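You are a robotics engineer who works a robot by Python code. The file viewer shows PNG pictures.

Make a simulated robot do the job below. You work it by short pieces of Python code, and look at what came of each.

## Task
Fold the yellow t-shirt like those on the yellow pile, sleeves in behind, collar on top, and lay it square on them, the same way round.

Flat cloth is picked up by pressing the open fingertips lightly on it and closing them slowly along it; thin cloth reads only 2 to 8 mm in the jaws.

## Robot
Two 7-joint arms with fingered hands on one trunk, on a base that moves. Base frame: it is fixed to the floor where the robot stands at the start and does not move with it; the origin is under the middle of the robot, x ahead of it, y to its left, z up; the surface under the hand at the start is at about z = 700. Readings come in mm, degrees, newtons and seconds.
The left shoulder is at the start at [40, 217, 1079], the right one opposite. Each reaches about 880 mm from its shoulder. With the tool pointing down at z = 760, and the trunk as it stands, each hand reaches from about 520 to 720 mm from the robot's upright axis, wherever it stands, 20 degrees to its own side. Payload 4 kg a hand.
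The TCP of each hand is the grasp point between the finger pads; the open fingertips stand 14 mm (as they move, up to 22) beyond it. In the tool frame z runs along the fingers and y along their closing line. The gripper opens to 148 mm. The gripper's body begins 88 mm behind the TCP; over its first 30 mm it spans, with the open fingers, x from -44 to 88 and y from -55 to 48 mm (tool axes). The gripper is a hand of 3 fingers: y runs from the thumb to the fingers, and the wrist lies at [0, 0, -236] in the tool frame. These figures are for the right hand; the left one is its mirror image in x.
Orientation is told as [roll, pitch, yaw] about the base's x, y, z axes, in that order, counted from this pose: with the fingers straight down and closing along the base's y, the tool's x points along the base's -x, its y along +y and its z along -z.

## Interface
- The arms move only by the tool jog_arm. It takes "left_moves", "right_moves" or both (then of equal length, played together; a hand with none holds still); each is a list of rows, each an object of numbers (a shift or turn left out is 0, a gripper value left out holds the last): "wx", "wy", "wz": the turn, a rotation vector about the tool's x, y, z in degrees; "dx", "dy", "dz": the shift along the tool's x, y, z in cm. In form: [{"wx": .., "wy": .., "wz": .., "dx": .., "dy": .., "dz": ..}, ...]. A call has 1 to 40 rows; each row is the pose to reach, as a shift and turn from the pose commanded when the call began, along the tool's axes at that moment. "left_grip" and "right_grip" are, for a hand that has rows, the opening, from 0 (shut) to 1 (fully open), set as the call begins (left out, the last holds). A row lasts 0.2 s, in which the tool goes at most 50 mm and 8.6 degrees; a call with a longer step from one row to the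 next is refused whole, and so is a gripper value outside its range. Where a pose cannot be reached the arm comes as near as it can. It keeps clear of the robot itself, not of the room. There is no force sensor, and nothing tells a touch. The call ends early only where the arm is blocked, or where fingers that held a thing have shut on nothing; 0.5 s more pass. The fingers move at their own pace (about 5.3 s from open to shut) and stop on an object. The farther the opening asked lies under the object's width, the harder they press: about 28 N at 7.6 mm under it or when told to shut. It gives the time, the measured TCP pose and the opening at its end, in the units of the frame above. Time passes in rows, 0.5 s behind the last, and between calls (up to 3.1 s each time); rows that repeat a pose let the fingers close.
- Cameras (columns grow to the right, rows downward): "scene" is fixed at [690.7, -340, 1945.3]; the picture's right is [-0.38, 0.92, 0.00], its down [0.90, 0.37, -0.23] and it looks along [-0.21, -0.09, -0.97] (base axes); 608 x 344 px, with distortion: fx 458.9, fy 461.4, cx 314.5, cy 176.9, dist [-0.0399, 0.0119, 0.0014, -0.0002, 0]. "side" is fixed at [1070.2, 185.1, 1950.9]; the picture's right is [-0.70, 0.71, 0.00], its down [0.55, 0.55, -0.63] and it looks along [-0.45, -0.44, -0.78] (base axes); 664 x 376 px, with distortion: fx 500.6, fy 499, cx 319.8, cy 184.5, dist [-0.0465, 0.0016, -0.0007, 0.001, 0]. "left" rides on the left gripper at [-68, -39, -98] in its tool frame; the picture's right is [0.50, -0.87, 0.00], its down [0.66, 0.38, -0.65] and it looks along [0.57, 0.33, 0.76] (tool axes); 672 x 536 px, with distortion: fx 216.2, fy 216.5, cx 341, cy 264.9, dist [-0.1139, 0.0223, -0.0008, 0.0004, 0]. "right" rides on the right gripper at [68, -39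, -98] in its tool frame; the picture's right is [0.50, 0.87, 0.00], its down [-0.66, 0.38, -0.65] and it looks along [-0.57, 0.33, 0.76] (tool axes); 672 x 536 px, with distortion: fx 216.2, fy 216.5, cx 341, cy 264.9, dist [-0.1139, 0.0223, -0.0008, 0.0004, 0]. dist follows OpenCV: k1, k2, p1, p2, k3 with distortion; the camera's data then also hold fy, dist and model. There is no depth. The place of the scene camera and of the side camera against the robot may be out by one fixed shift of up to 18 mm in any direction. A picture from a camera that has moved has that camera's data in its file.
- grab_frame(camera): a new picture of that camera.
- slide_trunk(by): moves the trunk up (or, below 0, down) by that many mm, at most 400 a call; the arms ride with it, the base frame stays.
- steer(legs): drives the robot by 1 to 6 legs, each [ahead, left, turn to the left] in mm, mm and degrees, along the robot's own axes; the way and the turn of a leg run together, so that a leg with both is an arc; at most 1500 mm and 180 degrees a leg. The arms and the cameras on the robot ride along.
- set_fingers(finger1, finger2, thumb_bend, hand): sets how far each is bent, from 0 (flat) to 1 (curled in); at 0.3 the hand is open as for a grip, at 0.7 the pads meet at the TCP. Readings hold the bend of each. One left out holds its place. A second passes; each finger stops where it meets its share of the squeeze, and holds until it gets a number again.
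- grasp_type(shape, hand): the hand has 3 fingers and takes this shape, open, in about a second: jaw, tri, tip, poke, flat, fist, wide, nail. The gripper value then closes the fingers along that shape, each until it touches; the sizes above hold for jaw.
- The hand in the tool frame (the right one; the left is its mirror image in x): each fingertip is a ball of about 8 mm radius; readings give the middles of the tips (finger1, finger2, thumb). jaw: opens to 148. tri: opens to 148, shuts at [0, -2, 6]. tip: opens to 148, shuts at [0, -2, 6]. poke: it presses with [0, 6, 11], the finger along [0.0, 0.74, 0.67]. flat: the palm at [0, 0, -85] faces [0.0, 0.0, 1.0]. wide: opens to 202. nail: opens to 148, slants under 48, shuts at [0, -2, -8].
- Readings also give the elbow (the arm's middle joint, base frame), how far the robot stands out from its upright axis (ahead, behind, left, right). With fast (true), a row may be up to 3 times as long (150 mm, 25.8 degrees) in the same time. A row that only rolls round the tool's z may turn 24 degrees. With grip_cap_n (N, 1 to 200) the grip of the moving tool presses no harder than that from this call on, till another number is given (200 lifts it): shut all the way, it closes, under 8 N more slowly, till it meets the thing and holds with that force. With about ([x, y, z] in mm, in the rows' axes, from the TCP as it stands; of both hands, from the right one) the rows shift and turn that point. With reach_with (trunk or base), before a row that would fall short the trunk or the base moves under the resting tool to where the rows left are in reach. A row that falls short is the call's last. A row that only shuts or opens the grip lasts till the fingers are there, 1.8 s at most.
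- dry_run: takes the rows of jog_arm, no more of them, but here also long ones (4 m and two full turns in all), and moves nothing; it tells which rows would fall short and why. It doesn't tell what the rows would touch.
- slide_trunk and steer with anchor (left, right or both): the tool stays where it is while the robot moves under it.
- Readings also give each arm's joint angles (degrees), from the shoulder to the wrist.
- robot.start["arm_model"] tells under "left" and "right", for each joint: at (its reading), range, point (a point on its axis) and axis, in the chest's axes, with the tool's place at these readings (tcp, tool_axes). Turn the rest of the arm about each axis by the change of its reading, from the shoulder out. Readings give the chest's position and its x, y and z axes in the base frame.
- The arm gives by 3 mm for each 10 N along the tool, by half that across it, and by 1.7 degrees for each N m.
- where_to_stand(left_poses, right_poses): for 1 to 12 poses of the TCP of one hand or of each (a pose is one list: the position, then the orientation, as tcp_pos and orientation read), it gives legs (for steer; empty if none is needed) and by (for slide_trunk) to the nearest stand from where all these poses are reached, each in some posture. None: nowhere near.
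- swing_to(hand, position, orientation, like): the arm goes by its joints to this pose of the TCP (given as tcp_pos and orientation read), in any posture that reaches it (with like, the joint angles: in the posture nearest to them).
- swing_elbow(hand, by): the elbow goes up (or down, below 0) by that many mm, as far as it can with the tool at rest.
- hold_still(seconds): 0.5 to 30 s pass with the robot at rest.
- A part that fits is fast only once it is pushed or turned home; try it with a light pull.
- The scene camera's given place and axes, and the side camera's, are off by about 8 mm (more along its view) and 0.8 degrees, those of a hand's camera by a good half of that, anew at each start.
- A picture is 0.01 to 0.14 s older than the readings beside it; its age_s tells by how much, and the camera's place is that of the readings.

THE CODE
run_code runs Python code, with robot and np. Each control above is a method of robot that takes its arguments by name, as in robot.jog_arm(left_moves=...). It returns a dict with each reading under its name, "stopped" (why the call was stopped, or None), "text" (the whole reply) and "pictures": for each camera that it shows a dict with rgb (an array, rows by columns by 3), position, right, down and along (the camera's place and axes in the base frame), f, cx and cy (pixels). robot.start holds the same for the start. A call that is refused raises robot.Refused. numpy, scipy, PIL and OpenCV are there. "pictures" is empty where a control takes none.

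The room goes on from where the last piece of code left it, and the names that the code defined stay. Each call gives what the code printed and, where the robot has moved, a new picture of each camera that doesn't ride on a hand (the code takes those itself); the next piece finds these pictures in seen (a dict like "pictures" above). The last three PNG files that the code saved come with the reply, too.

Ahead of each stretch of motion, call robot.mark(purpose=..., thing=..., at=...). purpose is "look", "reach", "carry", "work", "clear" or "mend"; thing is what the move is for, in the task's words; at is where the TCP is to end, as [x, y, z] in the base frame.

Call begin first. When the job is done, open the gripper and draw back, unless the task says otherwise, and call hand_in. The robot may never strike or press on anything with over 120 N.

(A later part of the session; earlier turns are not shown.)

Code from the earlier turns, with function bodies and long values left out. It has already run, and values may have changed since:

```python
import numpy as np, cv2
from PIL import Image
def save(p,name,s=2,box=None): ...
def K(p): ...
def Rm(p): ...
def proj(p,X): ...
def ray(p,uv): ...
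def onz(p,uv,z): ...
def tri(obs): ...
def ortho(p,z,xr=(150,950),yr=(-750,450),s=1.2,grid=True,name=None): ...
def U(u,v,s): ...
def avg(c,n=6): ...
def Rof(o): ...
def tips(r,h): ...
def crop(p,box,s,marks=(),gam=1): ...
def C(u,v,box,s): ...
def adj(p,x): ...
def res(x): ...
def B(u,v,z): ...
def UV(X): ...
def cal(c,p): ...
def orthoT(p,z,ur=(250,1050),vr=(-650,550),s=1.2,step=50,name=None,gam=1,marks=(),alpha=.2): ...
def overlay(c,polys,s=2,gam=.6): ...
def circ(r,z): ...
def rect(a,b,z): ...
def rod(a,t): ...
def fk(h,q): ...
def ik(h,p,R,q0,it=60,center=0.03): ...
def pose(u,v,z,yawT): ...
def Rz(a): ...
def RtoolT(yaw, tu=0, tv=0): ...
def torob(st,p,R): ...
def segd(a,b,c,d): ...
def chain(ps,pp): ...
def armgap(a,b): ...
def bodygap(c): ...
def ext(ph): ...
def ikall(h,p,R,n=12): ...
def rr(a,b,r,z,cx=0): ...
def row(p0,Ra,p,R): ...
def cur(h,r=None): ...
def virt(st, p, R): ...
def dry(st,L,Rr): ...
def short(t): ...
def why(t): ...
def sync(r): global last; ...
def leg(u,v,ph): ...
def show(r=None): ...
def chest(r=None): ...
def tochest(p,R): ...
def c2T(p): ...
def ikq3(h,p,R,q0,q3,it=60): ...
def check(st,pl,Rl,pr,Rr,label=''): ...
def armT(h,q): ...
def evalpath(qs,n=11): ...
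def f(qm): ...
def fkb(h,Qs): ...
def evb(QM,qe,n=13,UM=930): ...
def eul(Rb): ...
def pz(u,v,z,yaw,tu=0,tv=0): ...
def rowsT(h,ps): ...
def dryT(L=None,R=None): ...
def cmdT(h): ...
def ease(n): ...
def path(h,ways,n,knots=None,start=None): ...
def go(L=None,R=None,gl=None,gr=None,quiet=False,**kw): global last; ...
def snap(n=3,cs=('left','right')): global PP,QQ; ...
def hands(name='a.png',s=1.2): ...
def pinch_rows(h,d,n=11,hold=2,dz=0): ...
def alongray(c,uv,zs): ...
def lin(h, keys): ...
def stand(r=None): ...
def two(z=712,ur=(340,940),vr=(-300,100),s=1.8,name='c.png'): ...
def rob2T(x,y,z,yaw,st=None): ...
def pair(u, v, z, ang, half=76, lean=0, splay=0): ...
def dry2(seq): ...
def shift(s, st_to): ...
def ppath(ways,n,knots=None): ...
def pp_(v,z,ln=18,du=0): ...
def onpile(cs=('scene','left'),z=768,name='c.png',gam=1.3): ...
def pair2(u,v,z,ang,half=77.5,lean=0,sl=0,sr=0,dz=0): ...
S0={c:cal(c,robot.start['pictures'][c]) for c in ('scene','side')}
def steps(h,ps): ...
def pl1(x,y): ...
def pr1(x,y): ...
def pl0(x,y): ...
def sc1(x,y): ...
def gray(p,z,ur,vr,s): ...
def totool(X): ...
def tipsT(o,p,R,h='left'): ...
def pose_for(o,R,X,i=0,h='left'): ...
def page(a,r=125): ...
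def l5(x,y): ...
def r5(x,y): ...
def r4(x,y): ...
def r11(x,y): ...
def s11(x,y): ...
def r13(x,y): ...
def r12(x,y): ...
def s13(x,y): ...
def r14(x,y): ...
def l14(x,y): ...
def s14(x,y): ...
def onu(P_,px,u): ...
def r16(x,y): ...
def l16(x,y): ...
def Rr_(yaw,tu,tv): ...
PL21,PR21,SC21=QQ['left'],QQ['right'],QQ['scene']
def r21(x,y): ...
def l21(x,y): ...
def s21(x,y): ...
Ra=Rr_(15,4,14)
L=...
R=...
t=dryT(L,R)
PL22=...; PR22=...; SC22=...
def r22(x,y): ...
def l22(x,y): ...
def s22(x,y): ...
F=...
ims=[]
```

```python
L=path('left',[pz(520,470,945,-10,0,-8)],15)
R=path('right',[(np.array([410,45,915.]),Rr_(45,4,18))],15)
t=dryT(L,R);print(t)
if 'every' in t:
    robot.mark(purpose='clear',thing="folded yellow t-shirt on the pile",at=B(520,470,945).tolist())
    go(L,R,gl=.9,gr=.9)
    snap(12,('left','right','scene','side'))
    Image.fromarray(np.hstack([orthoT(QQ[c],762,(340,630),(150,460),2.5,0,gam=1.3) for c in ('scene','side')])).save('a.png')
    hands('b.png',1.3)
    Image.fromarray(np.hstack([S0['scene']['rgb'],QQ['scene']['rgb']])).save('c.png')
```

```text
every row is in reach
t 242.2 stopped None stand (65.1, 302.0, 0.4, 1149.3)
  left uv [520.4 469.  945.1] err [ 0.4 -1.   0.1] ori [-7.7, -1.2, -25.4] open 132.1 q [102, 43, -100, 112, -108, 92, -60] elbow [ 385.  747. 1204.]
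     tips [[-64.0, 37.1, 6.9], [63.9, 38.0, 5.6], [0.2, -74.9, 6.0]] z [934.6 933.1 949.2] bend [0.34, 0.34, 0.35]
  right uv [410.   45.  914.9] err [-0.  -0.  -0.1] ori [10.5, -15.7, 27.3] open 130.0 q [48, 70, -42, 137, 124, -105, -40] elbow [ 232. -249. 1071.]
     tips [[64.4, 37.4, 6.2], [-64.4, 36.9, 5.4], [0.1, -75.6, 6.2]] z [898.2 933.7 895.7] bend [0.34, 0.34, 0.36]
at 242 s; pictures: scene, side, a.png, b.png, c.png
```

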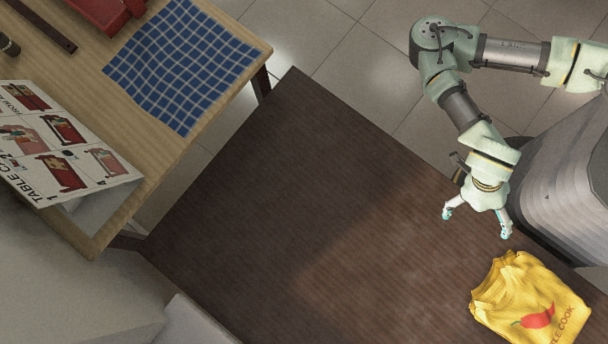

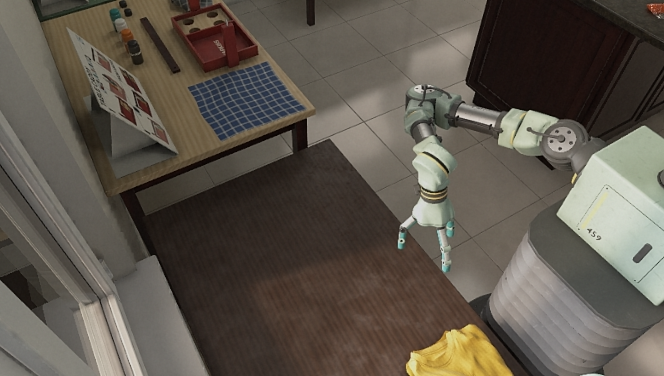

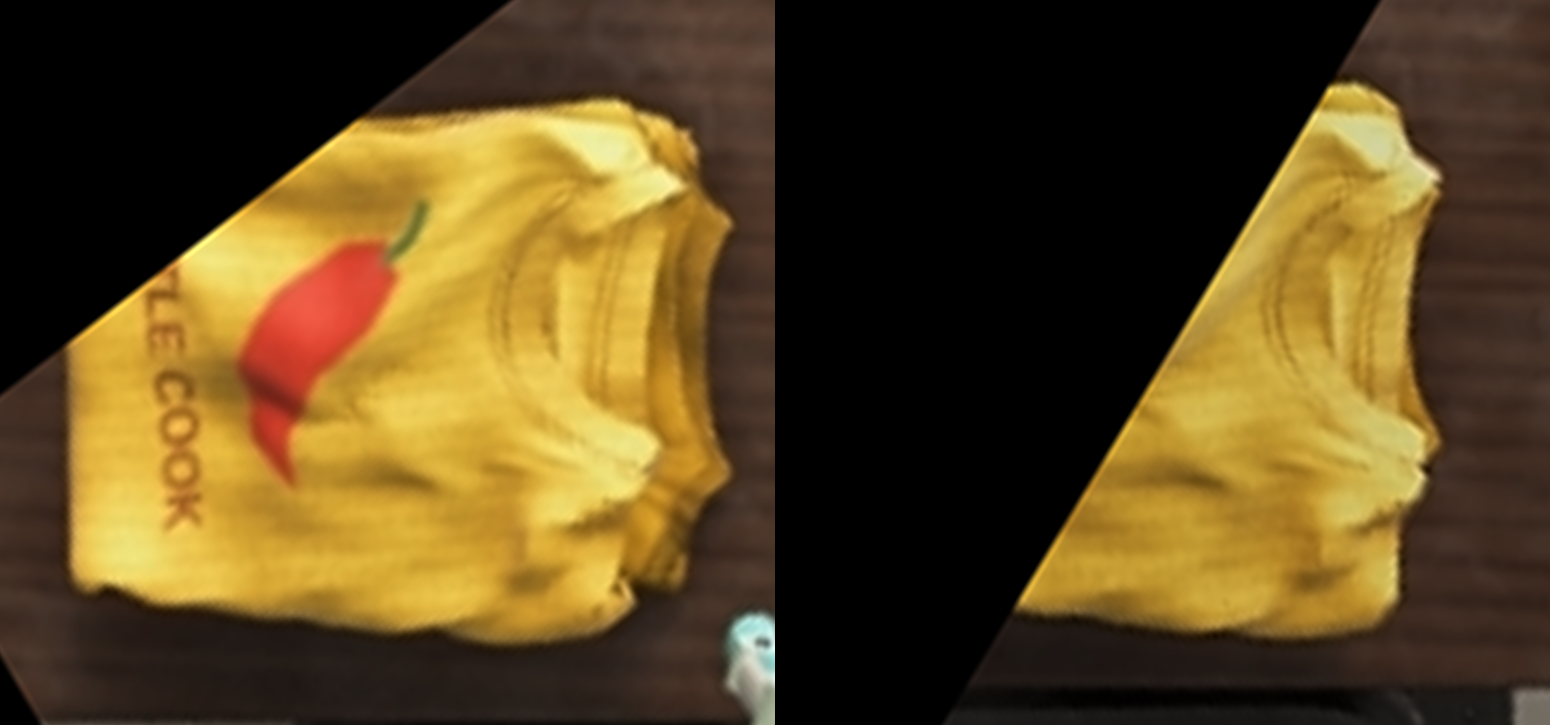

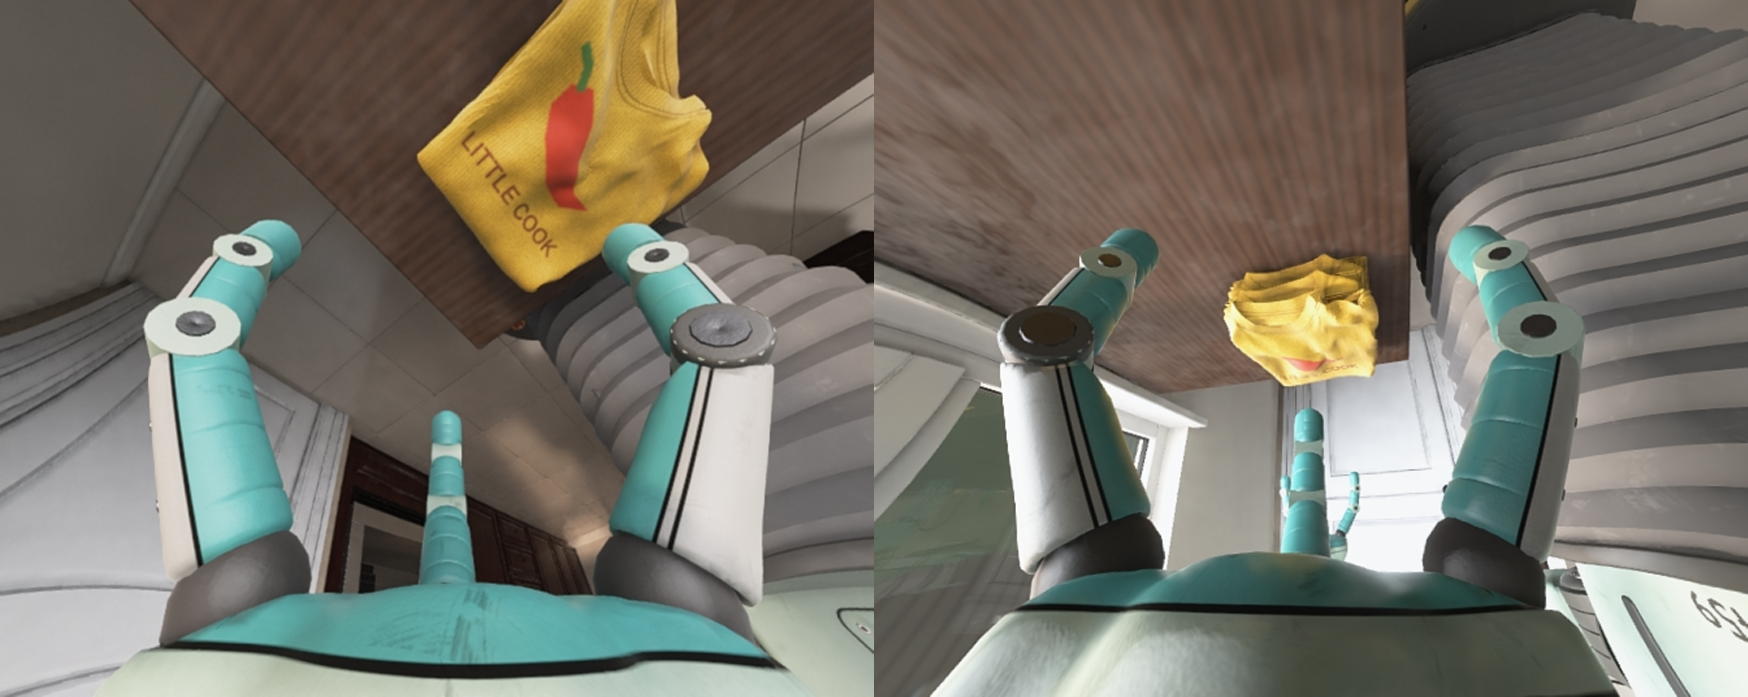

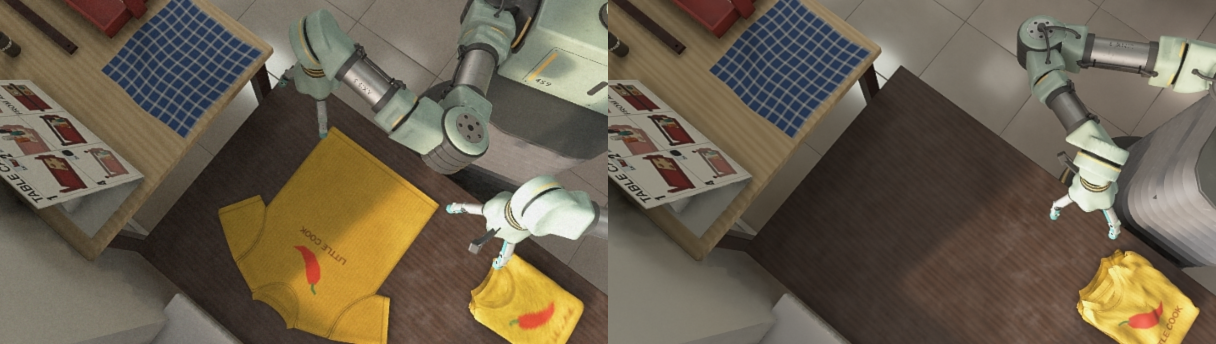

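Request:
hand_in()

```text
Handed in.
```

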